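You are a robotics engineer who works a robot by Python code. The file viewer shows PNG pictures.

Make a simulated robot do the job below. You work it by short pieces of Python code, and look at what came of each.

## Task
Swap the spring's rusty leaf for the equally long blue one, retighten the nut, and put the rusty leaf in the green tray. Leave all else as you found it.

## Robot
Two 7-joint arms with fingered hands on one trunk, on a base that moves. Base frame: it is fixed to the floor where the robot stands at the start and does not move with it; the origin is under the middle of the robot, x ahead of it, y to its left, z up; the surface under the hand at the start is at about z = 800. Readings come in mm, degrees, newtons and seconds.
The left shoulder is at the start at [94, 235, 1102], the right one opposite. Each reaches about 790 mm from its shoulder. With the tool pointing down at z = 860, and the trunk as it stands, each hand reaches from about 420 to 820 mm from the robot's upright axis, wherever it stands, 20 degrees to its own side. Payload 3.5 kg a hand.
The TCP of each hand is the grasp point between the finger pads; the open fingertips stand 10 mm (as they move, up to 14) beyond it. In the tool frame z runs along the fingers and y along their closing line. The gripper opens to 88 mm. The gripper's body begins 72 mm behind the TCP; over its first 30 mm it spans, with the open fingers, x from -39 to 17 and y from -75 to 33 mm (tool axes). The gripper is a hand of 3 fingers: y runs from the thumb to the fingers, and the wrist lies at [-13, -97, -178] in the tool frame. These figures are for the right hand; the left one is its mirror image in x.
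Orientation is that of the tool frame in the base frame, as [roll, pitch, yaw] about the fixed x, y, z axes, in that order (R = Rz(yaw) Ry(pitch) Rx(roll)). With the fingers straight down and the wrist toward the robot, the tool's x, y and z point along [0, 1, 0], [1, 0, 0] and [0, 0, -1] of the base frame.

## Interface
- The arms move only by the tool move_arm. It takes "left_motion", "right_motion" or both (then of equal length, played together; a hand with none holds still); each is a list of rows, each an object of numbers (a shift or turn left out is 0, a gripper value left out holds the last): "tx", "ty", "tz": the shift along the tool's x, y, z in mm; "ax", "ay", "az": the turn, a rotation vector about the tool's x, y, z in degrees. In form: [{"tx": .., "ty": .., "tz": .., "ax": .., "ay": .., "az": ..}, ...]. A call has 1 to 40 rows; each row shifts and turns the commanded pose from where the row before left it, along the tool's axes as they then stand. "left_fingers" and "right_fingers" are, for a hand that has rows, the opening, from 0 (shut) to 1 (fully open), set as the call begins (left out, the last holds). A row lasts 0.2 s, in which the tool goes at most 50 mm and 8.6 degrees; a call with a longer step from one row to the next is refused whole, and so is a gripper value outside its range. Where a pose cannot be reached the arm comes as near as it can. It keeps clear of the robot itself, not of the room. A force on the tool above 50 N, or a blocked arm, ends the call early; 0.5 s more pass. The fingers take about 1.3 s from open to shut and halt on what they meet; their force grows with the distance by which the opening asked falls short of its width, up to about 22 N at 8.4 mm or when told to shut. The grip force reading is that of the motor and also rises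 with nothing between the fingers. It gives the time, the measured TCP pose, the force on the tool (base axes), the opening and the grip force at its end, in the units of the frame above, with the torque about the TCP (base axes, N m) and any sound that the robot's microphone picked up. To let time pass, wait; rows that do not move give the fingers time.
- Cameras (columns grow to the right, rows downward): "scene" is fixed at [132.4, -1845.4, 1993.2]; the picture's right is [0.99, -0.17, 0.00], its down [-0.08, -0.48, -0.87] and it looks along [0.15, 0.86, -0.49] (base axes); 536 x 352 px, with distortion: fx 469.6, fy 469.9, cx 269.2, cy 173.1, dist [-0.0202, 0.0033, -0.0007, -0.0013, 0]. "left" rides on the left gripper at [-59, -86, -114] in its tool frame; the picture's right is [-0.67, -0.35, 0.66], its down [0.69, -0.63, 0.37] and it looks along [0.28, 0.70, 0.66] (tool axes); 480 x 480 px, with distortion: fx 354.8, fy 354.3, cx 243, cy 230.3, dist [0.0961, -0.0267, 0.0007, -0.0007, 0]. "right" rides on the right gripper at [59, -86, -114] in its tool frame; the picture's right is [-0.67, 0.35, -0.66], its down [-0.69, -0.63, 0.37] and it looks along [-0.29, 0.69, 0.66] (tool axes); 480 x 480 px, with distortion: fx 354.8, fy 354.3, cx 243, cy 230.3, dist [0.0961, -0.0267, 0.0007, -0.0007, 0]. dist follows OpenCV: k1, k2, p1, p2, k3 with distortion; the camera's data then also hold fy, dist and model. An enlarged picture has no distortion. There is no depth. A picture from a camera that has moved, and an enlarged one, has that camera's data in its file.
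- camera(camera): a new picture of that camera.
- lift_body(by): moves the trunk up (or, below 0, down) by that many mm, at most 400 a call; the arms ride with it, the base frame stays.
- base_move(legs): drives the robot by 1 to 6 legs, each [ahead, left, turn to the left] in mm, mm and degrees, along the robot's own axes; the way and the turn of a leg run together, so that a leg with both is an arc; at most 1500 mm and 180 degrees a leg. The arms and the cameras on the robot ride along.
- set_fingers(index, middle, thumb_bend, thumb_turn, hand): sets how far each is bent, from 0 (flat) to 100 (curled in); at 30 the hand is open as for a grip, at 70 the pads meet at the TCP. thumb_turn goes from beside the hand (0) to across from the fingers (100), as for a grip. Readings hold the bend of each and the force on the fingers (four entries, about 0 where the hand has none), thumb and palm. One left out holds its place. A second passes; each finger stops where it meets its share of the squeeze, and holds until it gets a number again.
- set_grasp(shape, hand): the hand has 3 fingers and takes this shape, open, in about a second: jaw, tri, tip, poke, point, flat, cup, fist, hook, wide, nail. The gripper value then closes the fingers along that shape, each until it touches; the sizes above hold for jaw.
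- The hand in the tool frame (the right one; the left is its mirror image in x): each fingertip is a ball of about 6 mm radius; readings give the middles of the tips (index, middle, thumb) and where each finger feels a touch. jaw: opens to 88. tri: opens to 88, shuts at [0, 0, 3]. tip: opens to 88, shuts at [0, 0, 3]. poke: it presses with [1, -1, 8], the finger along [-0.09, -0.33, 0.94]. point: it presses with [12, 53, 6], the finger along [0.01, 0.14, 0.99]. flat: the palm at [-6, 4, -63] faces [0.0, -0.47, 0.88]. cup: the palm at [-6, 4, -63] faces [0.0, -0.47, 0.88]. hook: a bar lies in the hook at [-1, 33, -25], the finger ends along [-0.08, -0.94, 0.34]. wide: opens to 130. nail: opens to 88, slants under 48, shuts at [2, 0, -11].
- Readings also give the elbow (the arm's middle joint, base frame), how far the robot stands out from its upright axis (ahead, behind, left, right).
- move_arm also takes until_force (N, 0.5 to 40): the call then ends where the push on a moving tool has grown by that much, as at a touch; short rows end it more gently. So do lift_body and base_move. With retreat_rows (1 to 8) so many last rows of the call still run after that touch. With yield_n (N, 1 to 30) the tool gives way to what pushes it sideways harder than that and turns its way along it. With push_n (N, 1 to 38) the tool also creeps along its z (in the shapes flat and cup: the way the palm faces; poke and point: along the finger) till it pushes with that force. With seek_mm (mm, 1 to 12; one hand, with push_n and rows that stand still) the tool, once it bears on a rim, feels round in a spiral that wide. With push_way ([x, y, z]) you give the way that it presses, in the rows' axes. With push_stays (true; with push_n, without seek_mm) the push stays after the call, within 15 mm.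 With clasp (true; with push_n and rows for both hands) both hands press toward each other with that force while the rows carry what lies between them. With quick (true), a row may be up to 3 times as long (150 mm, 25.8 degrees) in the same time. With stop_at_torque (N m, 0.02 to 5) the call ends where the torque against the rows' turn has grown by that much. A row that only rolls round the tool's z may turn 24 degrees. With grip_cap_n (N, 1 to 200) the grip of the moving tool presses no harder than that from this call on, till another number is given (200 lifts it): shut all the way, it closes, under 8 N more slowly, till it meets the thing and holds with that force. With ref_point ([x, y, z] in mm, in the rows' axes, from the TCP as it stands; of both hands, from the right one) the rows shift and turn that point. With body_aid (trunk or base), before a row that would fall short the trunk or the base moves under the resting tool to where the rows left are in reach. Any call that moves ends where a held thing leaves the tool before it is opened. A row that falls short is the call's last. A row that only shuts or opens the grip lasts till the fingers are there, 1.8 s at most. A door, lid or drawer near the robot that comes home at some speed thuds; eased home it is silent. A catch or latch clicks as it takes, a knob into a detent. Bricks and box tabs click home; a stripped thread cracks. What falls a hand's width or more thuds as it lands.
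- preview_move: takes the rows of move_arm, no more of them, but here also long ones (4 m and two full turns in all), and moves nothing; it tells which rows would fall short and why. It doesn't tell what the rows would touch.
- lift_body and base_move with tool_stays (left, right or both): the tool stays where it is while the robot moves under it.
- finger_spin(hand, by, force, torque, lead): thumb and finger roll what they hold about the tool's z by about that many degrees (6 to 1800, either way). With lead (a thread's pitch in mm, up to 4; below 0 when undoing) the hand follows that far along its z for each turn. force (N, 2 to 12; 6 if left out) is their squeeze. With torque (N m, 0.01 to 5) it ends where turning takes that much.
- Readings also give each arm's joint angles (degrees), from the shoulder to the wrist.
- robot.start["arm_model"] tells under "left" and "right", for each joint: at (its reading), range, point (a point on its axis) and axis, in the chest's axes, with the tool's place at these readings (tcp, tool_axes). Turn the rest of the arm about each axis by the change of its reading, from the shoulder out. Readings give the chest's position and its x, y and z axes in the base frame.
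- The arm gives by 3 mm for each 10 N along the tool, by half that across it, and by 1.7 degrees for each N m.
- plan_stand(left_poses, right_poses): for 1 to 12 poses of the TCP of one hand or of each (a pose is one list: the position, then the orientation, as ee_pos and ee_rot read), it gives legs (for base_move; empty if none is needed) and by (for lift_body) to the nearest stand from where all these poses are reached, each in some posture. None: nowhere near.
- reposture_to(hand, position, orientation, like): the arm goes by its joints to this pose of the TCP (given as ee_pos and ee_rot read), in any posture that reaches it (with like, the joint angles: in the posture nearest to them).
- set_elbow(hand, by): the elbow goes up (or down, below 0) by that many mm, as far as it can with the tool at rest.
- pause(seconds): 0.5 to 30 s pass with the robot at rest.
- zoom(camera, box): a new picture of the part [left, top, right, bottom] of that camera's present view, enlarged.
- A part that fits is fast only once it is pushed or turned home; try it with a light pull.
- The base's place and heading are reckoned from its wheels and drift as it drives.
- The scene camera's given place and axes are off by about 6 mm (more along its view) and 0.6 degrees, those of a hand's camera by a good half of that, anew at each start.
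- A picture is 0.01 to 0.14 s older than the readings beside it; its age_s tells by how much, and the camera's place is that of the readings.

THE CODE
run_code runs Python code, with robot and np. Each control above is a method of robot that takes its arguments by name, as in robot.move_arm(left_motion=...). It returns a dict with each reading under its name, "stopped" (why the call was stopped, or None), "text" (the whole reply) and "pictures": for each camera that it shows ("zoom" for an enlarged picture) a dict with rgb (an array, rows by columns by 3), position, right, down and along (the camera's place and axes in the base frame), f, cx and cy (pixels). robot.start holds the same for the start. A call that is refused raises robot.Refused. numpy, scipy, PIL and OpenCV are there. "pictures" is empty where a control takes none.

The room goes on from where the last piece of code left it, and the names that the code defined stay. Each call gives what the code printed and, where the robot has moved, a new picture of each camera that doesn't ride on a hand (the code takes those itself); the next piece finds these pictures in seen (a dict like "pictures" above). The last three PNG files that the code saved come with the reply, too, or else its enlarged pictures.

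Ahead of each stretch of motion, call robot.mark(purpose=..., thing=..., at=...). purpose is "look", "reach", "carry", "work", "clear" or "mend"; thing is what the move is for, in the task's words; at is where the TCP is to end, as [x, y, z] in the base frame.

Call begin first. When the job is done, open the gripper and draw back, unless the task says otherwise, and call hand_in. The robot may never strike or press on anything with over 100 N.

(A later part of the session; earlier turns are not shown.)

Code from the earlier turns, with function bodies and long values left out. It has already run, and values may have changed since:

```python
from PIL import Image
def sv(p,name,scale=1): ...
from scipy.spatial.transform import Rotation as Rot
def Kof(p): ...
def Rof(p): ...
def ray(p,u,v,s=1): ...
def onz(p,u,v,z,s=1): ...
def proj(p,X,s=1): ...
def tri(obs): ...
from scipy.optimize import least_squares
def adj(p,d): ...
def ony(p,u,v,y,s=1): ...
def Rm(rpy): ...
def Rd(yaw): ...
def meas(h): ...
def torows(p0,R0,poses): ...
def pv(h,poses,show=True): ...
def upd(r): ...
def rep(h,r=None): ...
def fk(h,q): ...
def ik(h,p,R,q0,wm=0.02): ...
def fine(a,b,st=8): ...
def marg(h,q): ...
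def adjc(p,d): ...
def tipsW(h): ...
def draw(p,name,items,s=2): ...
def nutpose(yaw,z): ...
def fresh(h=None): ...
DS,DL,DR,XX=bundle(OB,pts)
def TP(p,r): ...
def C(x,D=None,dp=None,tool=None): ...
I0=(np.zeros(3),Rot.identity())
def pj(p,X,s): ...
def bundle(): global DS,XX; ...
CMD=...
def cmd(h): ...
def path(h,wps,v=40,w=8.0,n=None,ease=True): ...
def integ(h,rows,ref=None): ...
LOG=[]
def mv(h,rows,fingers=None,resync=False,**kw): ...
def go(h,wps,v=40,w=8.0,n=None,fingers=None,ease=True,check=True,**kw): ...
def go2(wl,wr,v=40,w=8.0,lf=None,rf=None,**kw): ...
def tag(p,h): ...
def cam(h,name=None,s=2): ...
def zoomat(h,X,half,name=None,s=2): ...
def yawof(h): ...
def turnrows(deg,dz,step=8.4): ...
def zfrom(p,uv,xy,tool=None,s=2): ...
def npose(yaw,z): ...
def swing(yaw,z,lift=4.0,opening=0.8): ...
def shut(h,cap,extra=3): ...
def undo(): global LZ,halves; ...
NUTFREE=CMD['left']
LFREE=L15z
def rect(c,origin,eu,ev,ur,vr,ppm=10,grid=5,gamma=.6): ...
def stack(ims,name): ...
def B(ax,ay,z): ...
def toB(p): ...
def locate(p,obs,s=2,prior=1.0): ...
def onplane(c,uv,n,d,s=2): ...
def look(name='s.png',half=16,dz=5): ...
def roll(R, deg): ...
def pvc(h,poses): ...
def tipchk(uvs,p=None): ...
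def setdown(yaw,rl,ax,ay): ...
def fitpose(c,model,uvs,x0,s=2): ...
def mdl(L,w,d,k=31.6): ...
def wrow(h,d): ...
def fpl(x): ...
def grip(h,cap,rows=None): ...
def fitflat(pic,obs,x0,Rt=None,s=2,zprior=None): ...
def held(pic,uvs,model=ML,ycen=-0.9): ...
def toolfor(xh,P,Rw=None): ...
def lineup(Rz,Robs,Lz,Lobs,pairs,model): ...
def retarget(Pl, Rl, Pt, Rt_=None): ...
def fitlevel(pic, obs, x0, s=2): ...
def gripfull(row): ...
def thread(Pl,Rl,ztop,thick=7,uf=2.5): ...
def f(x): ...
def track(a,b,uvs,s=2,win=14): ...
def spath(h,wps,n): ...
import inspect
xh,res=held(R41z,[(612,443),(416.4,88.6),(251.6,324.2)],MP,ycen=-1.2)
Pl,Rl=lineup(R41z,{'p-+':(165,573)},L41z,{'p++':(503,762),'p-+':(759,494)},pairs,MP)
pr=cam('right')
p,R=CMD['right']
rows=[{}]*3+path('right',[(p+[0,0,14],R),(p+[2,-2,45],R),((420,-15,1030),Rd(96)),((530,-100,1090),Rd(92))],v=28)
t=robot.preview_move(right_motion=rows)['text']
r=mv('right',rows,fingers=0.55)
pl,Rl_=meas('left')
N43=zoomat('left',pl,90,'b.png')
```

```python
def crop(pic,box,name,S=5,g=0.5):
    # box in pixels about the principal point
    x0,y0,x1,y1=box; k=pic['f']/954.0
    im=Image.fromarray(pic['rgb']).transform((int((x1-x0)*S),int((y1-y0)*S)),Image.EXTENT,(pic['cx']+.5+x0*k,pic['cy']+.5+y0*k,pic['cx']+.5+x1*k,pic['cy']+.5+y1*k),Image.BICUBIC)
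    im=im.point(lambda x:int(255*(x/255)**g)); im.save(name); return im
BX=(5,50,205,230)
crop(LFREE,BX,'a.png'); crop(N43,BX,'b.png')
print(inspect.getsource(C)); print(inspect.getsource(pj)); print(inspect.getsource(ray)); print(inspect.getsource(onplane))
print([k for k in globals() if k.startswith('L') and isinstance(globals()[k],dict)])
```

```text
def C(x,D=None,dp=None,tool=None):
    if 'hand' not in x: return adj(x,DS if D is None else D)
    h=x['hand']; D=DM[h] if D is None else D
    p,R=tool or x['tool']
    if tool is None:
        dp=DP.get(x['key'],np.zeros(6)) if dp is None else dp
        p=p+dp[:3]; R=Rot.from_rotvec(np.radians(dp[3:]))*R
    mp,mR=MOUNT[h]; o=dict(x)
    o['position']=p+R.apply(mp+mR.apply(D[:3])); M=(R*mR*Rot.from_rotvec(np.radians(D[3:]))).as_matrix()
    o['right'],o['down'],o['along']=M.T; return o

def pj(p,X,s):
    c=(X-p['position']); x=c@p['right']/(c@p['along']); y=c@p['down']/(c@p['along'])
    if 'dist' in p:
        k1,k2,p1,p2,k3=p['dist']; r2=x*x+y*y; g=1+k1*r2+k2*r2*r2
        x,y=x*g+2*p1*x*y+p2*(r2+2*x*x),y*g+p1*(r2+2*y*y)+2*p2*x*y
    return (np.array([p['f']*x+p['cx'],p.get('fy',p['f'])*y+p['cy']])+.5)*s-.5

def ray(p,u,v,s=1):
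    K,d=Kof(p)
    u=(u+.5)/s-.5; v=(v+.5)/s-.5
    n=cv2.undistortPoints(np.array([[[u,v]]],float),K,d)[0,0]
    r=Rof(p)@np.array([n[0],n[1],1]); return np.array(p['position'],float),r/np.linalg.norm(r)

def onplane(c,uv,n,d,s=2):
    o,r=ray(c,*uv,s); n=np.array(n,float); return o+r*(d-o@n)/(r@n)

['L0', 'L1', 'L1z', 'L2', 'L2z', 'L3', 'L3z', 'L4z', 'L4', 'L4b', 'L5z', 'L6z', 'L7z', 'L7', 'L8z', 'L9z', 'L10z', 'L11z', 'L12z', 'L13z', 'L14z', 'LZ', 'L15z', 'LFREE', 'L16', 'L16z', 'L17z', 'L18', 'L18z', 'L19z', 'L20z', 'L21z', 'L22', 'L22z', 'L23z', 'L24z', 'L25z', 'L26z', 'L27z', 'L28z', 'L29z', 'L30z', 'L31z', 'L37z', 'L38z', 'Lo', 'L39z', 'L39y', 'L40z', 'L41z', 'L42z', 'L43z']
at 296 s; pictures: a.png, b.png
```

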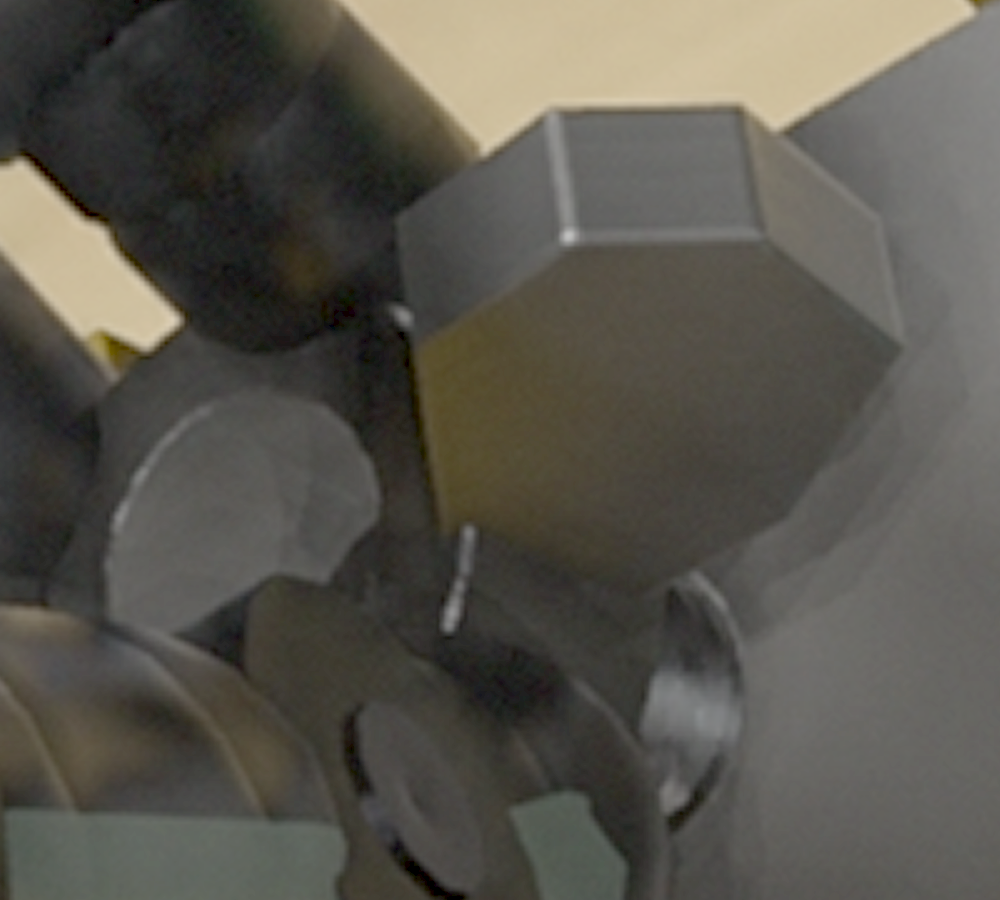

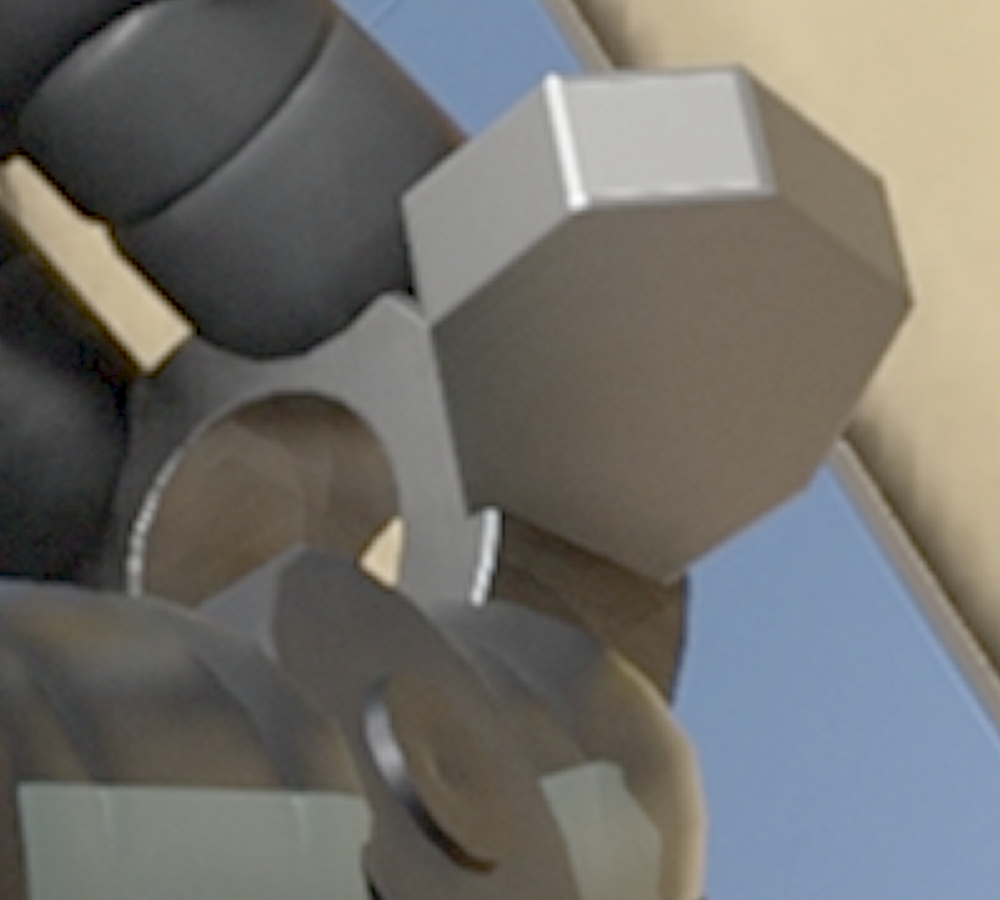

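```python
def uncrop(pic,uv,box=BX,S=5):
    k=pic['f']/954.0; uv=np.array(uv,float)
    return np.array([pic['cx'],pic['cy']])+(np.array(box[:2])+(uv+.5)/S)*k   # 1x pixel
OBS0=dict(n=[(417,353),(569,237),(763,236),(904,347),(787,520),None,(442,533)],f=[(397,218),(550,110),(742,105),(880,217)],
  hole=[(105,570),(125,500),(170,432),(215,400),(260,390),(320,403),(365,450),(381,500)],hub=[(469,527),(450,630)])
OBS1=dict(n=[(433,328),(577,202),(772,190),(913,300),(805,487),(668,583),(470,515)],f=[(403,200),(550,76),(741,65),(880,176)],
  hole=[(130,595),(135,545),(160,475),(195,432),(250,400),(295,391),(345,405),(385,450),(400,510),(403,560)],hub=[(493,512),(482,602)])
def nutres(pic,ob,pose,M):
    c=C(pic,tool=I0); R=Rot.from_euler('xyz',pose[3:],degrees=True); P=pose[:3]; r=[]
    V=M[:14].reshape(7,2); t,rh,ro=M[14:17]
    for key,sg in (('n',-1),('f',1)):
        for v,uv in zip(V,ob[key]):
            if uv is not None: r+=list((pj(c,P+R.apply([-v[0],sg*t/2,-v[1]]),1)-uncrop(pic,uv))*5)
    n=R.apply([0,0,1])
    for key,rad in (('hole',rh),('hub',ro)):
        for uv in ob[key]:
            X=onplane(c,uncrop(pic,uv),n,n@P,1); r.append((np.linalg.norm(X-P)-rad)*25)
    return r
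M0=np.r_[[10,10, 17,15, 23,14, 28,8, 22,-2, 12,-6, 6,0],5,5.3,8.5].astype(float)
def f(x):
    return np.r_[nutres(LFREE,OBS0,x[:6],x[12:]),nutres(N43,OBS1,x[6:12],x[12:]),(x[1]+1.0)*20,(x[7]+1.3)*10,x[3]*2,x[4]*2,(x[0]-x[6])*1,(x[2]-x[8])*1]
so=least_squares(f,np.r_[1,-1,0,0,0,0,1,-1,0,0,0,0,M0]); x=so.x
print('then',x[:6]); print('now ',x[6:12]); print(x[12:26].reshape(7,2),x[26:]); print(np.round(so.fun,1))
NM=x[12:].copy(); N0=x[:6].copy(); N1=x[6:12].copy()
```

```text
then [ 2.5 -1.   2.1 -0.2  0.5 21.6]
now  [ 2.1 -1.2  2.8 -0.9 -0.5 18.2]
[[15.7 12.2]
 [22.8 14.7]
 [26.6 10.6]
 [25.4  1.2]
 [16.1 -7.2]
 [ 9.2 -9.4]
 [ 8.4  0.7]] [4.2 5.7 9.1]
[-1.3 -3.3  0.5  2.5  2.1  0.9 -0.4 -0.7 -0.6 -0.3  2.8 -1.9  1.1  2.4 -1.4 -3.1 -0.9  0.1 -1.4  2.2  0.2 -0.8  1.   1.1 -1.  -0.5  1.   1.6 -1.
 -0.1 -2.1 -0.8  1.5  1.5 -0.1  0.8  0.8 -1.3  0.7  0.2 -0.   0.  -2.7  1.9  2.4  1.4 -0.5 -0.9 -1.2 -1.6  0.9 -0.3 -0.9 -0.7  2.1  0.9 -2.1 -0.7
  0.6  0.2 -2.6  0.9  0.9  0.2 -0.7  1.3 -0.4  0.9  0.4 -0.8]
at 296 s; pictures: none, as the robot has not moved
```

```python
import re
for i,t in enumerate(LOG[:45]):
    if 'left_ee_pos' not in t: continue
    d={l.split(':')[0]:l.split(':',1)[1].strip() for l in t.split('\n') if ':' in l}
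    print(i,d['time'],d['left_ee_pos'],d['left_ee_rot'],'F',d['left_wrist_force'],'T',d['left_torque'],'w',d['left_width'],d['left_finger forces'],d.get('left_touch',''),[l[:70] for l in t.split('\n') if l.startswith('stopped') or 'sound' in l])
```

```text
0 13.0 [360.2, 45.4, 942.2] [179.9, 0.1, -65.2] F [-2.8, -1.3, 1.8] T [-0.01, 0.03, -0.01] w 20.9 [0.0, 2.9, 0.0, 0.0, 0.0, 0.0] [-, [6.0, 8.3, 7.1], -] []
1 15.7 [360.4, 44.4, 942.2] [-180.0, -0.1, -20.3] F [-1.2, 0.9, 1.9] T [-0.01, -0.01, -0.01] w 12.3 [10.3, 6.4, 0.1, 0.0, 16.2, 0.0] [[-3.1, 7.4, 3.2], [8.4, 5.6, 4.8], [-0.5, -8.7, 1.7]] []
2 19.8 [363.9, 42.8, 941.4] [179.9, -0.1, 114.5] F [-0.5, -0.3, -0.2] T [0.0, 0.02, -0.03] w 12.3 [12.1, 10.0, 0.1, 0.0, 17.1, 0.0] [[-2.8, 6.8, 2.4], [7.6, 7.2, 3.8], [-0.1, -9.5, 0.6]] []
3 24.9 [362.1, 45.9, 945.8] [179.7, -0.1, -65.6] F [-0.4, -0.1, 0.4] T [0.03, -0.03, 0.0] w 69.0 [0.0, 0.0, 0.1, 0.1, 0.1, 0.1]  []
4 26.9 [360.1, 45.5, 943.8] [179.6, -0.1, -65.4] F [-1.4, -0.1, -0.1] T [0.04, 0.02, 0.0] w 19.8 [0.0, 0.0, 0.0, 0.0, 0.1, 0.0]  []
5 32.8 [365.8, 39.1, 942.0] [179.8, 0.4, 114.8] F [5.9, -8.5, -0.8] T [-0.01, -0.05, -0.1] w 10.3 [13.2, 12.1, 0.0, 0.0, 17.6, 0.0] [[-1.0, 5.2, 4.0], [7.6, 8.0, 2.5], [-0.1, -7.1, 1.1]] []
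6 38.9 [361.7, 44.8, 943.2] [179.8, -0.1, -66.4] F [1.2, 0.5, -0.1] T [0.0, 0.05, -0.03] w 71.2 [0.1, 0.1, 0.0, 0.0, 0.0, 0.1]  []
7 42.0 [361.4, 44.8, 943.3] [179.8, 0.0, -66.3] F [-1.8, 0.4, 0.2] T [-0.01, 0.05, -0.02] w 8.3 [7.7, 4.8, 0.0, 0.0, 11.1, 0.0] [[-3.4, 5.5, 3.5], [8.0, 3.8, 4.6], [0.0, -11.3, 3.5]] []
8 47.1 [364.3, 44.3, 943.8] [-179.9, -0.3, 113.7] F [1.9, 0.9, 0.0] T [-0.03, -0.02, -0.09] w 8.1 [11.0, 8.3, 0.0, 0.0, 10.2, 0.0] [[-3.0, 7.1, 4.6], [6.0, 7.6, 3.6], [0.7, -10.9, 2.6]] []
9 48.2 [364.6, 44.8, 944.3] [-179.9, -0.3, 113.7] F [2.6, 1.4, -4.3] T [0.01, -0.01, -0.04] w 8.1 [11.1, 8.0, 0.0, 0.0, 9.8, 0.1] [[-2.6, 7.0, 3.4], [6.0, 6.9, 4.1], [1.2, -10.1, 2.3]] []
10 54.4 [361.6, 45.9, 945.2] [179.9, 0.2, -66.5] F [0.7, 0.5, -0.4] T [-0.01, -0.01, -0.01] w 73.4 [0.0, 0.0, 0.0, 0.0, 0.1, 0.0]  []
11 57.7 [361.4, 45.6, 944.6] [179.9, 0.2, -66.5] F [-2.1, 1.1, 0.5] T [-0.02, 0.0, -0.02] w 10.9 [6.5, 4.8, 0.0, 0.1, 8.5, 0.0] [[-3.6, 8.2, 3.3], [9.0, 4.8, 4.0], [0.6, -9.7, 2.3]] []
12 63.2 [363.2, 43.7, 947.2] [-179.8, -0.1, 113.5] F [2.3, -0.3, -1.7] T [-0.01, 0.0, -0.01] w 10.1 [6.9, 6.3, 0.0, 0.0, 9.3, 0.0] [[-2.9, 6.7, 2.9], [8.7, 5.6, 3.6], [-0.4, -9.1, 2.6]] []
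13 68.7 [361.8, 47.1, 945.2] [179.9, 0.1, -66.5] F [-0.2, 0.4, -0.3] T [-0.04, -0.01, 0.02] w 72.0 [0.0, 0.0, 0.1, 0.0, 0.0, 0.1]  []
14 71.8 [360.5, 46.3, 945.0] [179.8, 0.1, -66.5] F [-2.1, -1.2, -0.7] T [0.03, 0.05, -0.01] w 9.9 [7.4, 5.4, 0.0, 0.1, 8.6, 0.0] [[-2.6, 6.2, 3.8], [6.4, 6.4, 3.6], [-0.4, -10.5, 1.9]] []
15 77.3 [365.2, 42.9, 946.9] [-179.9, 0.0, 113.5] F [2.4, -0.6, -4.6] T [0.01, -0.07, -0.04] w 8.7 [8.2, 5.8, 0.0, 0.0, 9.1, 0.1] [[-3.3, 6.6, 3.7], [8.4, 5.5, 4.3], [-0.7, -9.8, 1.7]] []
16 83.6 [362.1, 44.5, 947.2] [179.9, 0.1, -66.7] F [0.3, 0.0, -0.8] T [0.01, -0.03, 0.01] w 73.0 [0.0, 0.1, 0.0, 0.0, 0.0, 0.1]  []
17 87.2 [361.7, 46.7, 945.6] [179.9, 0.2, -66.7] F [-1.0, 0.1, 0.4] T [0.01, 0.01, -0.01] w 11.3 [5.0, 2.6, 0.1, 0.1, 6.3, 0.1] [[-3.6, 7.2, 4.0], [5.7, 7.0, 3.0], [-1.1, -8.5, 1.8]] []
18 92.7 [363.2, 44.2, 948.8] [-179.8, -0.1, 113.3] F [0.3, 1.7, -6.1] T [0.01, -0.03, -0.05] w 11.0 [6.4, 5.0, 0.0, 0.0, 8.2, 0.1] [[-3.7, 8.3, 3.8], [5.5, 7.9, 3.8], [0.8, -9.2, 2.2]] []
19 98.8 [361.7, 46.1, 948.9] [-179.9, 0.0, -66.6] F [0.4, 0.6, -0.5] T [0.0, -0.01, 0.02] w 72.5 [0.0, 0.0, 0.0, 0.0, 0.1, 0.0]  []
20 102.0 [361.7, 45.0, 948.5] [-179.9, 0.0, -66.6] F [-4.0, 1.0, 0.0] T [-0.02, 0.0, -0.05] w 9.6 [7.6, 4.8, 0.0, 0.0, 9.1, 0.1] [[-4.0, 7.2, 4.3], [9.7, 5.5, 3.4], [-0.4, -10.6, 2.0]] []
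21 107.5 [365.3, 43.3, 949.8] [179.8, 0.0, 113.1] F [1.9, -0.1, -4.6] T [0.01, -0.02, -0.01] w 8.1 [8.5, 4.5, 0.0, 0.0, 8.6, 0.1] [[-2.7, 6.3, 3.7], [8.0, 6.7, 3.9], [0.0, -9.9, 2.5]] []
22 113.8 [361.9, 45.9, 949.0] [180.0, 0.3, -66.9] F [-0.5, -0.4, 0.6] T [-0.01, 0.01, -0.01] w 70.4 [0.0, 0.1, 0.0, 0.0, 0.2, 0.1]  []
23 116.8 [360.5, 46.6, 948.2] [180.0, 0.3, -66.9] F [-2.8, 0.9, 0.6] T [0.0, 0.04, -0.07] w 10.8 [8.6, 5.2, 0.0, 0.0, 9.1, 0.0] [[-3.4, 7.1, 4.1], [7.6, 6.3, 4.7], [0.0, -10.3, 2.0]] []
24 122.2 [364.9, 43.3, 951.5] [179.9, 0.1, 113.3] F [2.1, -1.8, -2.2] T [-0.02, 0.0, -0.06] w 9.3 [7.6, 5.0, 0.1, 0.0, 8.6, 0.0] [[-2.2, 7.1, 3.7], [10.0, 5.5, 4.1], [1.1, -9.9, 2.2]] []
25 127.5 [362.2, 44.9, 951.2] [179.8, -0.1, -66.8] F [-0.4, 0.4, 0.5] T [0.01, -0.02, 0.01] w 70.5 [0.1, 0.0, 0.0, 0.0, 0.0, 0.0]  []
26 130.4 [362.1, 45.2, 950.0] [179.9, -0.1, -66.8] F [-1.6, 1.1, 0.1] T [-0.01, -0.02, 0.02] w 10.8 [5.0, 2.3, 0.1, 0.0, 6.5, 0.1] [[-3.1, 7.6, 3.2], [7.2, 6.7, 3.1], [-0.5, -10.2, 3.0]] []
27 136.1 [363.3, 42.4, 955.3] [179.8, -0.2, 113.2] F [0.6, 1.0, -1.3] T [-0.01, 0.0, -0.01] w 10.6 [4.4, 3.8, 0.0, 0.0, 6.8, 0.1] [[-3.4, 6.4, 3.0], [7.6, 7.4, 2.7], [1.1, -9.6, 2.2]] []
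28 140.0 [412.4, 271.0, 1052.7] [179.7, 0.0, 9.1] F [-0.3, -0.4, 1.2] T [0.01, 0.02, -0.02] w 10.2 [7.8, 5.7, 0.1, 0.0, 10.4, 0.0] [[-4.3, 5.2, 3.1], [6.8, 7.0, 3.0], [-1.0, -9.2, 2.9]] []
29 142.7 [412.9, 271.9, 1054.0] [179.6, 0.0, 9.3] F [-0.2, -0.2, -0.2] T [0.0, 0.05, 0.0] w 9.5 [8.4, 7.2, 0.1, 0.1, 10.3, 0.1] [[-2.1, 5.9, 3.4], [6.2, 6.8, 2.6], [0.1, -10.0, 3.3]] []
30 145.9 [413.0, 271.9, 1054.0] [179.6, 0.0, 9.3] F [0.9, -0.3, -0.4] T [-0.01, 0.02, 0.01] w 10.1 [6.1, 5.6, 0.0, 0.0, 7.1, 0.0] [[-3.0, 6.2, 3.8], [6.2, 7.1, 3.0], [0.3, -9.9, 3.6]] []
31 146.5 [413.0, 272.0, 1053.9] [179.6, 0.0, 9.3] F [-0.3, 0.3, -0.9] T [-0.01, 0.01, 0.01] w 10.1 [6.1, 5.4, 0.1, 0.0, 7.1, 0.0] [[-2.4, 5.6, 3.7], [5.7, 7.3, 3.3], [0.1, -10.1, 2.7]] []
32 147.2 [412.9, 272.0, 1054.0] [179.6, 0.0, 9.3] F [-0.6, 0.4, 0.4] T [-0.01, 0.01, -0.03] w 10.1 [6.1, 5.5, 0.0, 0.0, 7.1, 0.0] [[-2.6, 6.0, 1.7], [6.6, 7.0, 3.5], [-0.2, -10.6, 3.1]] []
33 149.3 [413.1, 271.8, 1054.0] [179.6, 0.0, 9.3] F [-0.2, -0.8, 0.1] T [0.02, 0.02, -0.01] w 10.1 [6.1, 5.4, 0.1, 0.0, 7.1, 0.1] [[-2.9, 5.5, 2.8], [6.2, 7.1, 2.7], [0.6, -10.0, 2.7]] []
34 153.8 [413.2, 271.5, 1054.0] [179.6, 0.0, 9.3] F [-0.2, -0.3, -0.6] T [-0.01, 0.0, 0.02] w 10.1 [6.1, 5.5, 0.0, 0.0, 7.2, 0.1] [[-2.9, 6.0, 3.3], [6.5, 6.3, 3.3], [-0.6, -9.8, 3.0]] []
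35 156.7 [414.7, 270.4, 1053.2] [179.6, 0.0, 9.2] F [-0.6, -0.1, -0.4] T [-0.01, 0.03, -0.01] w 10.2 [6.1, 5.6, 0.1, 0.0, 7.0, 0.0] [[-3.2, 6.4, 2.9], [6.1, 6.4, 3.0], [-0.2, -10.1, 3.2]] ['stopped in row 6 (right hand): the held thing left the tool; the comma']
36 158.5 [414.4, 270.2, 1053.3] [179.6, 0.0, 9.2] F [-0.3, -0.3, -0.2] T [0.06, -0.02, -0.01] w 10.2 [6.1, 5.5, 0.0, 0.0, 7.1, 0.0] [[-2.6, 5.5, 3.4], [5.6, 7.0, 2.7], [0.1, -10.2, 2.8]] []
37 160.8 [413.6, 269.7, 1052.8] [179.6, 0.1, 9.2] F [-0.4, 0.1, 0.0] T [0.0, 0.0, 0.02] w 10.2 [5.7, 5.7, 0.0, 0.0, 7.2, 0.0] [[-2.4, 5.9, 3.0], [5.6, 6.5, 2.3], [0.5, -10.6, 2.6]] []
38 162.3 [413.9, 269.7, 1052.6] [179.6, 0.1, 9.2] F [-0.9, 0.1, -0.2] T [0.01, -0.01, 0.02] w 10.3 [6.1, 5.4, 0.0, 0.0, 7.1, 0.1] [[-3.2, 6.5, 2.9], [6.1, 7.0, 3.0], [0.2, -10.6, 1.6]] []
39 168.2 [414.1, 271.5, 1052.9] [179.6, 0.1, 9.2] F [-0.1, -0.2, -0.7] T [0.03, 0.01, -0.03] w 10.3 [6.2, 5.3, 0.1, 0.0, 7.1, 0.0] [[-2.3, 6.4, 2.4], [6.2, 7.4, 2.4], [0.1, -10.2, 2.3]] []
40 170.1 [414.1, 271.6, 1052.9] [179.6, 0.1, 9.2] F [-0.7, -0.3, 0.0] T [0.05, 0.03, 0.0] w 10.3 [6.0, 5.2, 0.0, 0.0, 7.1, 0.1] [[-2.3, 6.0, 2.9], [5.9, 6.5, 2.4], [-0.1, -10.2, 1.6]] []
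41 171.7 [413.9, 271.4, 1053.1] [179.6, 0.1, 9.2] F [-0.7, 0.1, -0.2] T [0.01, 0.0, 0.01] w 8.4 [5.7, 4.6, 0.0, 0.0, 6.8, 0.0] [[-2.7, 5.9, 2.3], [7.0, 7.1, 2.8], [-0.8, -10.4, 3.0]] []
42 173.2 [414.1, 271.7, 1053.0] [179.6, 0.1, 9.2] F [0.0, -0.3, -1.0] T [-0.01, 0.02, 0.0] w 9.4 [5.3, 4.0, 0.0, 0.0, 7.1, 0.0] [[-2.7, 5.5, 1.5], [6.6, 5.8, 3.8], [0.0, -10.7, 3.3]] []
43 175.2 [414.2, 271.5, 1052.9] [179.6, 0.1, 9.2] F [0.6, 0.5, -0.9] T [0.02, 0.02, -0.03] w 11.4 [5.9, 5.7, 0.0, 0.1, 7.6, 0.1] [[-3.1, 6.1, 3.1], [6.0, 6.2, 3.5], [0.0, -10.0, 2.8]] []
44 176.7 [414.2, 271.6, 1052.9] [179.6, 0.1, 9.2] F [0.0, -0.5, -0.4] T [0.01, -0.03, 0.01] w 11.5 [6.1, 5.8, 0.1, 0.1, 7.7, 0.1] [[-2.7, 6.5, 3.6], [6.3, 6.8, 3.7], [-0.2, -10.7, 1.7]] []
at 296 s; pictures: none, as the robot has not moved
```

```python
rows,P=spath('left',[((385,150,1010),Rd(62)),((366,62,972),Rd(104)),((363.8,42.6,956),Rd(114))],22)
print(np.round(P[::2]),max(np.linalg.norm([r_['ax'],r_['ay'],r_['az']]) for r_ in rows))
t=robot.preview_move(left_motion=rows)['text']; assert 'every row is in reach' in t,t
robot.mark(purpose='carry',thing='wing nut',at=[363.8,42.6,956])
r=mv('left',rows); print(r['left_fingertips'],r.get('left_touch'))
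L44z=zoomat('left',XX['hub']+[0,0,5],90,'a.png'); L44z['cmd']=CMD['left']
crop(L44z,BX,'b.png')
S44=zoomat('scene',XX['hub'],14,'c.png')
```

```text
[[ 410.  269. 1050.]
 [ 408.  262. 1047.]
 [ 405.  242. 1041.]
 [ 399.  213. 1031.]
 [ 392.  183. 1021.]
 [ 386.  153. 1011.]
 [ 378.  122. 1001.]
 [ 372.   93.  990.]
 [ 367.   66.  975.]
 [ 364.   49.  962.]
 [ 364.   43.  956.]] 6.943091192845441
left t 301.2 stop None pos [365.0, 43.7, 959.3] rot [179.9, 0.3, 113.3] F [-0.7, 0.8, 0.1] T [0.0, -0.02, -0.04] w 11.3 g 7.5 ff [6.6, 6.2, 0.0, 0.1, 8.2, 0.0]
   meas-cmd [1.2 1.1 3.3] [-0.2 -0.2 -0.7] joints [131.8, 25.1, -96.1, 111.7, 117.8, -104.3, 168.3]
[[-5.7, 8.5, 2.7], [8.8, 10.2, 3.2], [0.3, -14.0, 2.8]] [[-2.3, 5.7, 3.1], [5.8, 6.6, 2.5], [0.3, -10.1, 1.9]]
at 301 s; pictures: scene, a.png, b.png, c.png
```

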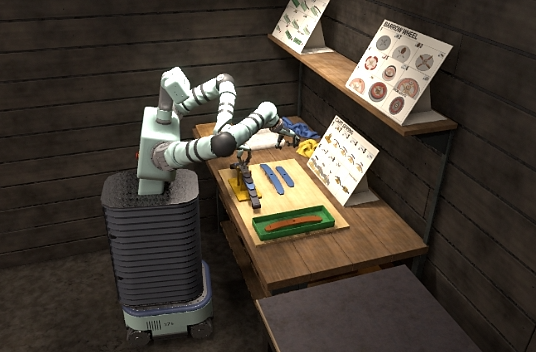

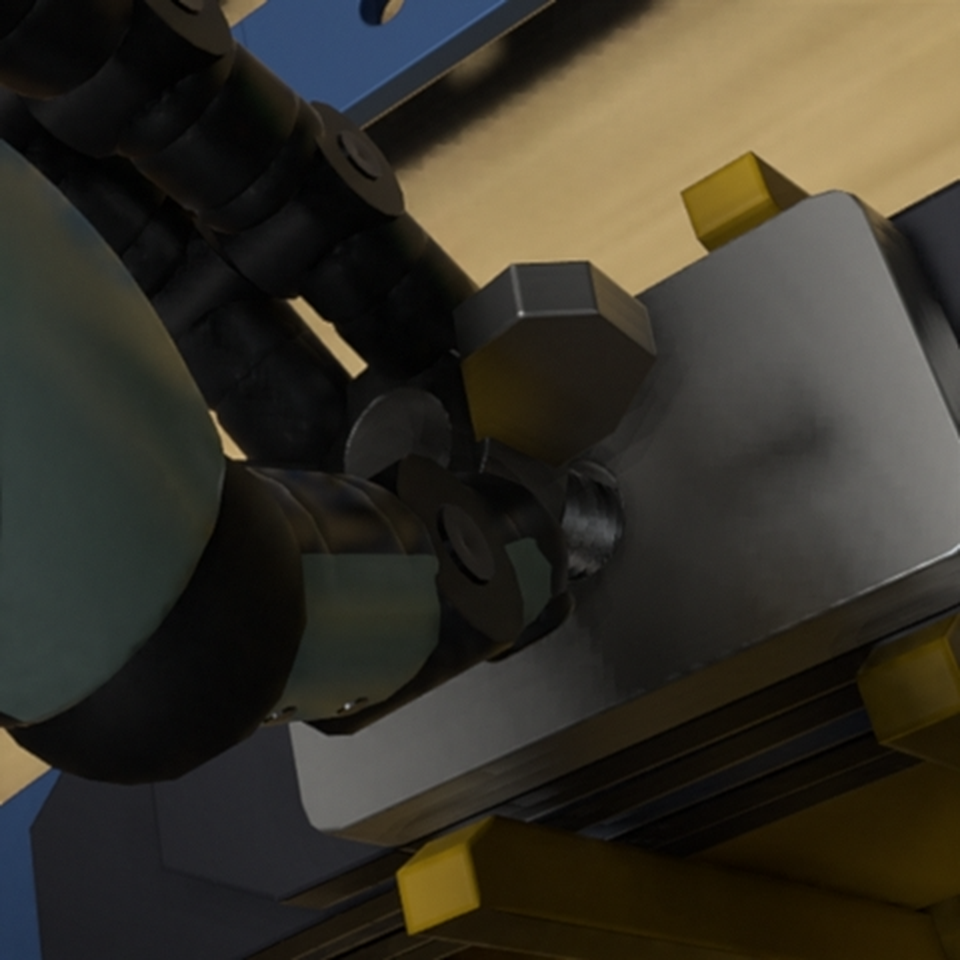

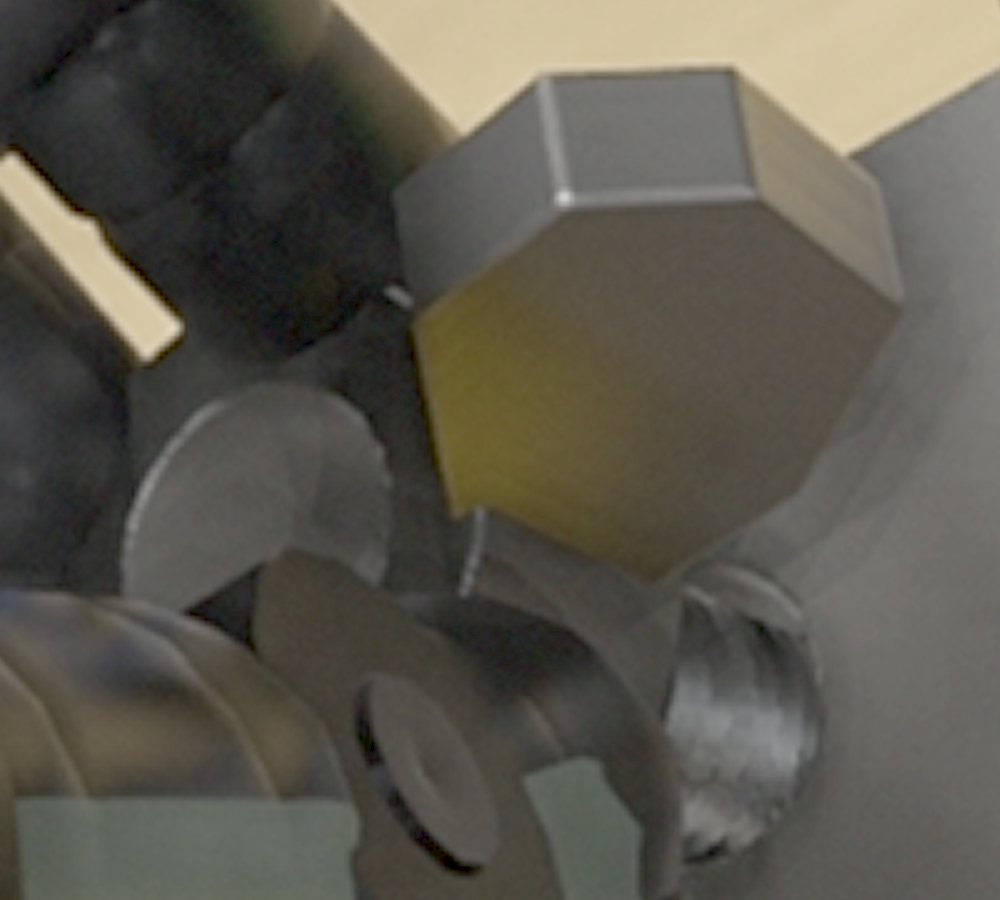

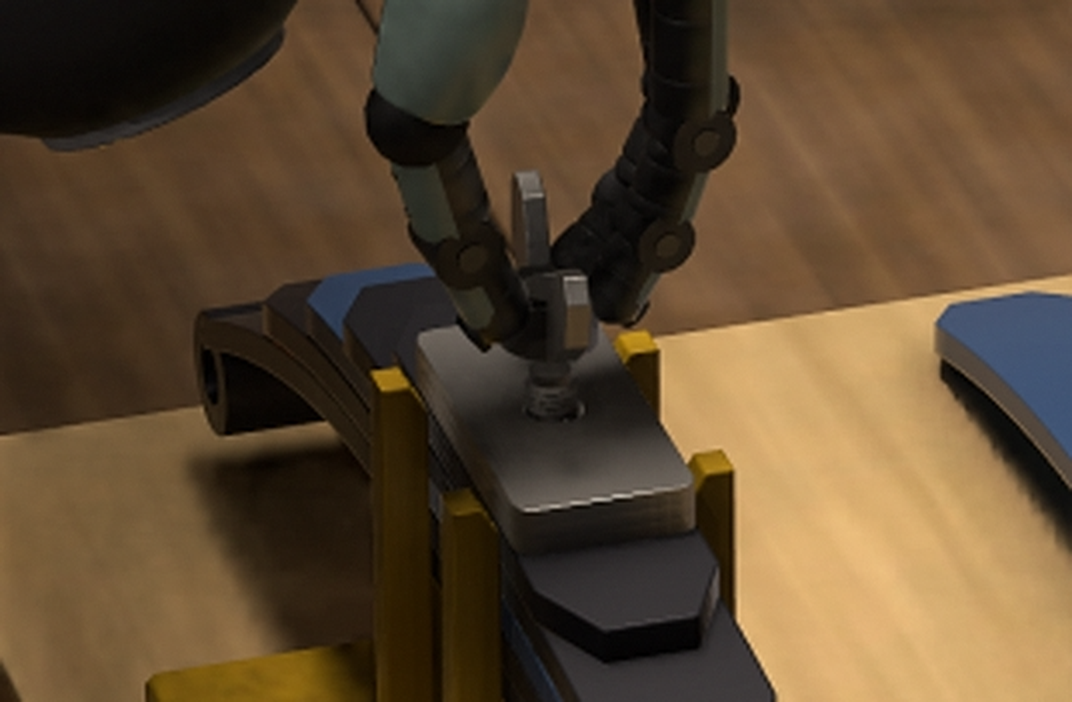

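```python
OBS2=dict(n=[(414,328),(564,200),(755,193),(901,305),(797,492),(657,580),(454,517)],f=[(393,195),(539,76),(733,68),(874,178)],
  hole=[(122,570),(130,515),(160,455),(205,408),(275,383),(335,395),(372,440),(390,500)],hub=[(480,510),(465,592)])
def nutfit(pic,ob,x0):
    so=least_squares(lambda x:np.r_[nutres(pic,ob,x,NM),(x[1]-x0[1])*10],x0); return so.x,np.abs(so.fun).max()
N2,e=nutfit(L44z,OBS2,N1); print(N2,e)
t0,e0=locate(LFREE,{'p-+':(407,882),'p--':(885,676),'p+-':(704,183)},prior=.3); t2,e2=locate(L44z,{'p-+':(438.3,890.8),'p--':(911,690),'p+-':(728,201)},prior=.3)
print(t0,e0,t2,e2)
n0=t0+LFREE['tool'][1].apply(N0[:3]); n2=t2+L44z['tool'][1].apply(N2[:3]); print('then',n0,toB(n0),'now',n2,toB(n2))
# scene check
cs=C(S44); print(pj(cs,XX['bolt'],2),pj(cs,n2,2),pj(cs,B(0,0,931.3),2),pj(cs,XX['p-+'],2),pj(cs,XX['p+-'],2))
```

```text
[ 2.1 -1.   2.3 -0.2 -0.8 19.5] 4.075056058514974
[364.1  41.6 955.6] [ 3.1 -0.3  3.1  0.7 -6.9 -0.6] [364.2  41.8 960. ] [ 0.1 -1.7  3.7  0.8 -4.5  0.9]
then [362.1  43.5 953.5] [ -0.7  -0.9 953.5] now [362.5  43.3 957.8] [ -0.9  -0.6 957.8]
[544.6 369.4] [540.4 281.8] [544.5 404.4] [384.7 379.3] [706.  459.2]
at 301 s; pictures: none, as the robot has not moved
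```

```python
robot.mark(purpose='carry',thing='wing nut',at=[364,43,949])
p,R=CMD['left']; q=p+(B(.5,.3,0)-B(0,0,0))
rows=torows(p,R,[(q-[0,0,d],R) for d in (2,4.5,6.5,8,9.2,10.4,11.6,12.8,14)])
r=mv('left',rows,until_force=2.0); print(r['left_fingertips'],r.get('left_touch'))
L45z=zoomat('left',XX['hub']+[0,0,5],90,'a.png'); L45z['cmd']=CMD['left']
crop(L45z,BX,'b.png')
S45=zoomat('scene',XX['hub'],14,'c.png')
```

```text
left t 303.1 stop stopped in row 7 (left hand): the force on the tool changed by as much as was asked; the commanded pose now lies on the row's line, as far along as the tool got pos [364.1, 43.7, 949.7] rot [179.9, 0.3, 113.3] F [0.6, 1.5, 1.2] T [0.01, 0.02, 0.01] w 11.6 g 9.0 ff [6.3, 7.1, 0.0, 0.0, 8.4, 0.1]
   meas-cmd [0. 0. 0.] [0. 0. 0.] joints [131.0, 24.4, -96.8, 111.8, 116.6, -103.8, 169.0]
    ["stopped in row 7 (left hand): the force on the tool changed by as much as was asked; the commanded pose now lies on the row's line, as far along as the tool got"]
[[-5.7, 8.5, 2.7], [8.8, 10.2, 3.2], [-0.6, -12.7, 2.2]] [[-2.9, 6.3, 2.8], [6.1, 7.1, 3.4], [0.0, -8.9, 2.1]]
at 303 s; pictures: scene, a.png, b.png, c.png
```

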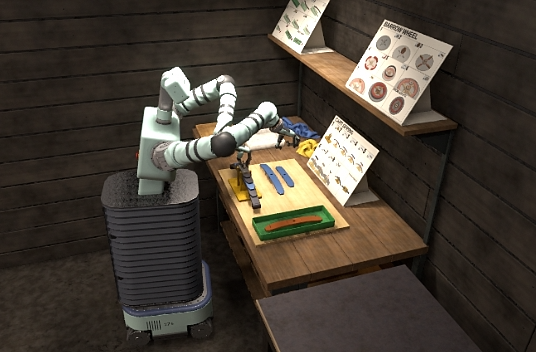

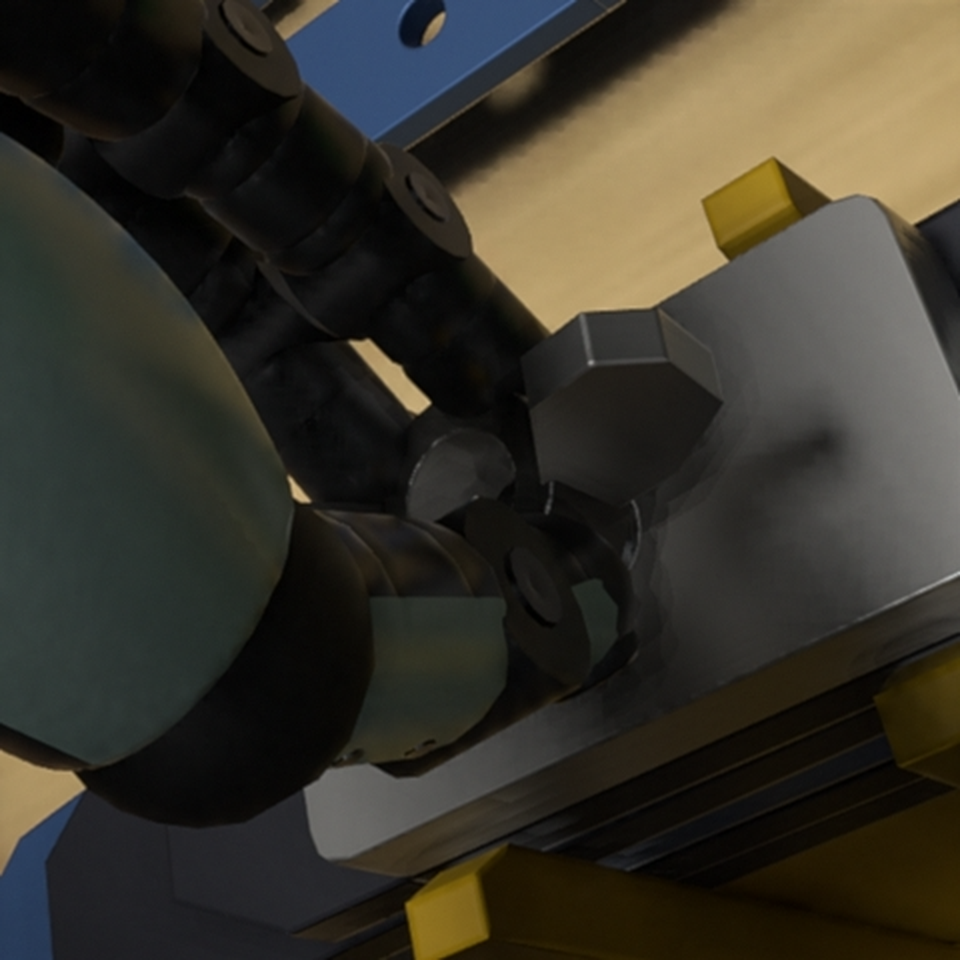

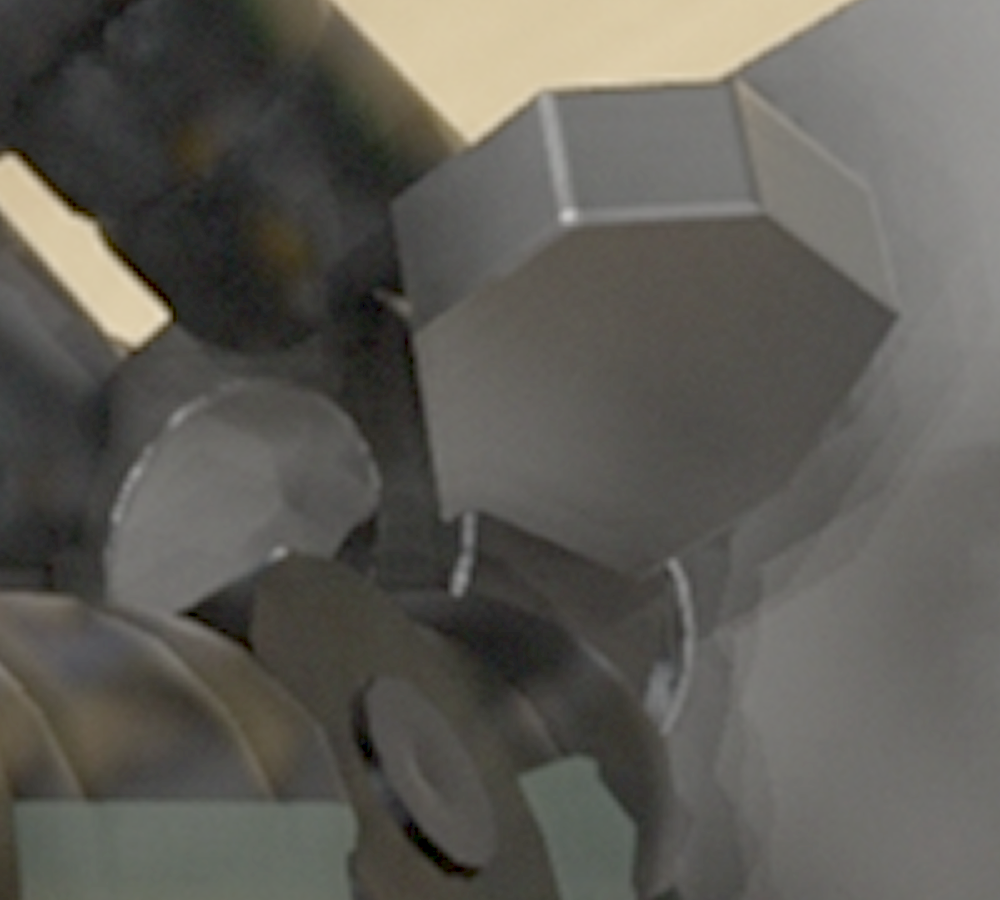

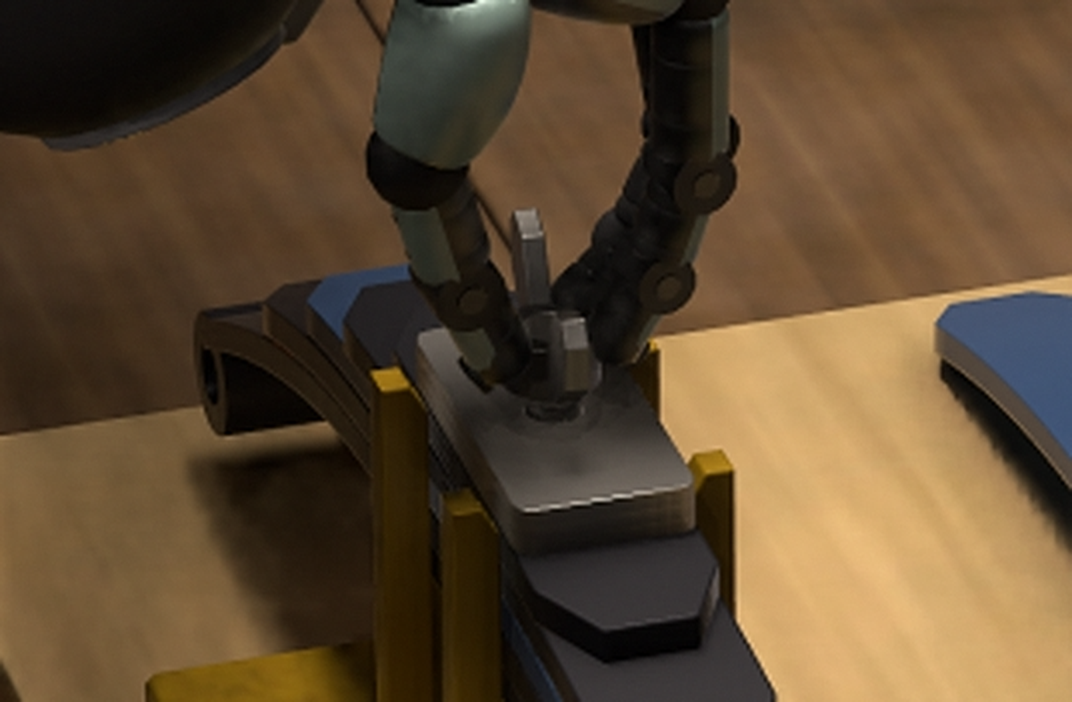

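```python
OBS3=dict(n=[(413,335),(568,217),(762,209),(899,316),(785,497),(648,578),(445,521)],f=[(390,205),(543,93),(733,78),(870,190)],
  hole=[(105,570),(120,500),(170,420),(205,393),(260,378),(320,393),(365,445),(380,490)],hub=[(470,514),(457,592)])
N3,e=nutfit(L45z,OBS3,N2); t3,e3=locate(L45z,{'p-+':(448,915.5),'p+-':(750,206)},prior=.3)
print(N3,e,t3,e3,'nut',toB(t3+L45z['tool'][1].apply(N3[:3])))
REF=[1.8,-0.8,0]
rows=turnrows(-180,0)
t=robot.preview_move(left_motion=rows)['text']; assert 'every row is in reach' in t,t
robot.mark(purpose='work',thing='wing nut',at=[361.5,45.5,948.5])
r=mv('left',rows,ref_point=REF,push_n=3,stop_at_torque=0.4,resync=True); print(r['left_fingertips'],r.get('left_touch'))
L46z=zoomat('left',XX['hub']+[0,0,3],90,'a.png'); crop(L46z,BX,'b.png')
S46=zoomat('scene',XX['hub'],14,'c.png')
```

```text
[ 2.2 -1.   1.7 -1.4  0.2 20.2] 5.3860899213839275 [364.2  42.6 950.8] [ 2.1  0.9 -2.2 -0.9] nut [ -0.   -0.5 949.1]
left t 308.1 stop None pos [361.1, 48.6, 949.3] rot [179.9, -0.4, -66.7] F [-4.2, 3.1, 4.6] T [0.03, 0.04, 0.04] w 10.7 g 11.0 ff [6.9, 6.6, 0.1, 0.0, 11.6, 0.0]
   meas-cmd [0. 0. 0.] [0. 0. 0.] joints [96.0, 27.9, -65.5, 82.9, 158.7, -110.2, -45.1]
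[[-5.7, 8.5, 2.7], [8.8, 10.2, 3.2], [1.0, -13.0, 2.4]] [[-2.8, 6.2, 3.5], [7.5, 6.8, 3.0], [2.6, -10.0, 1.6]]
at 308 s; pictures: scene, a.png, b.png, c.png
```

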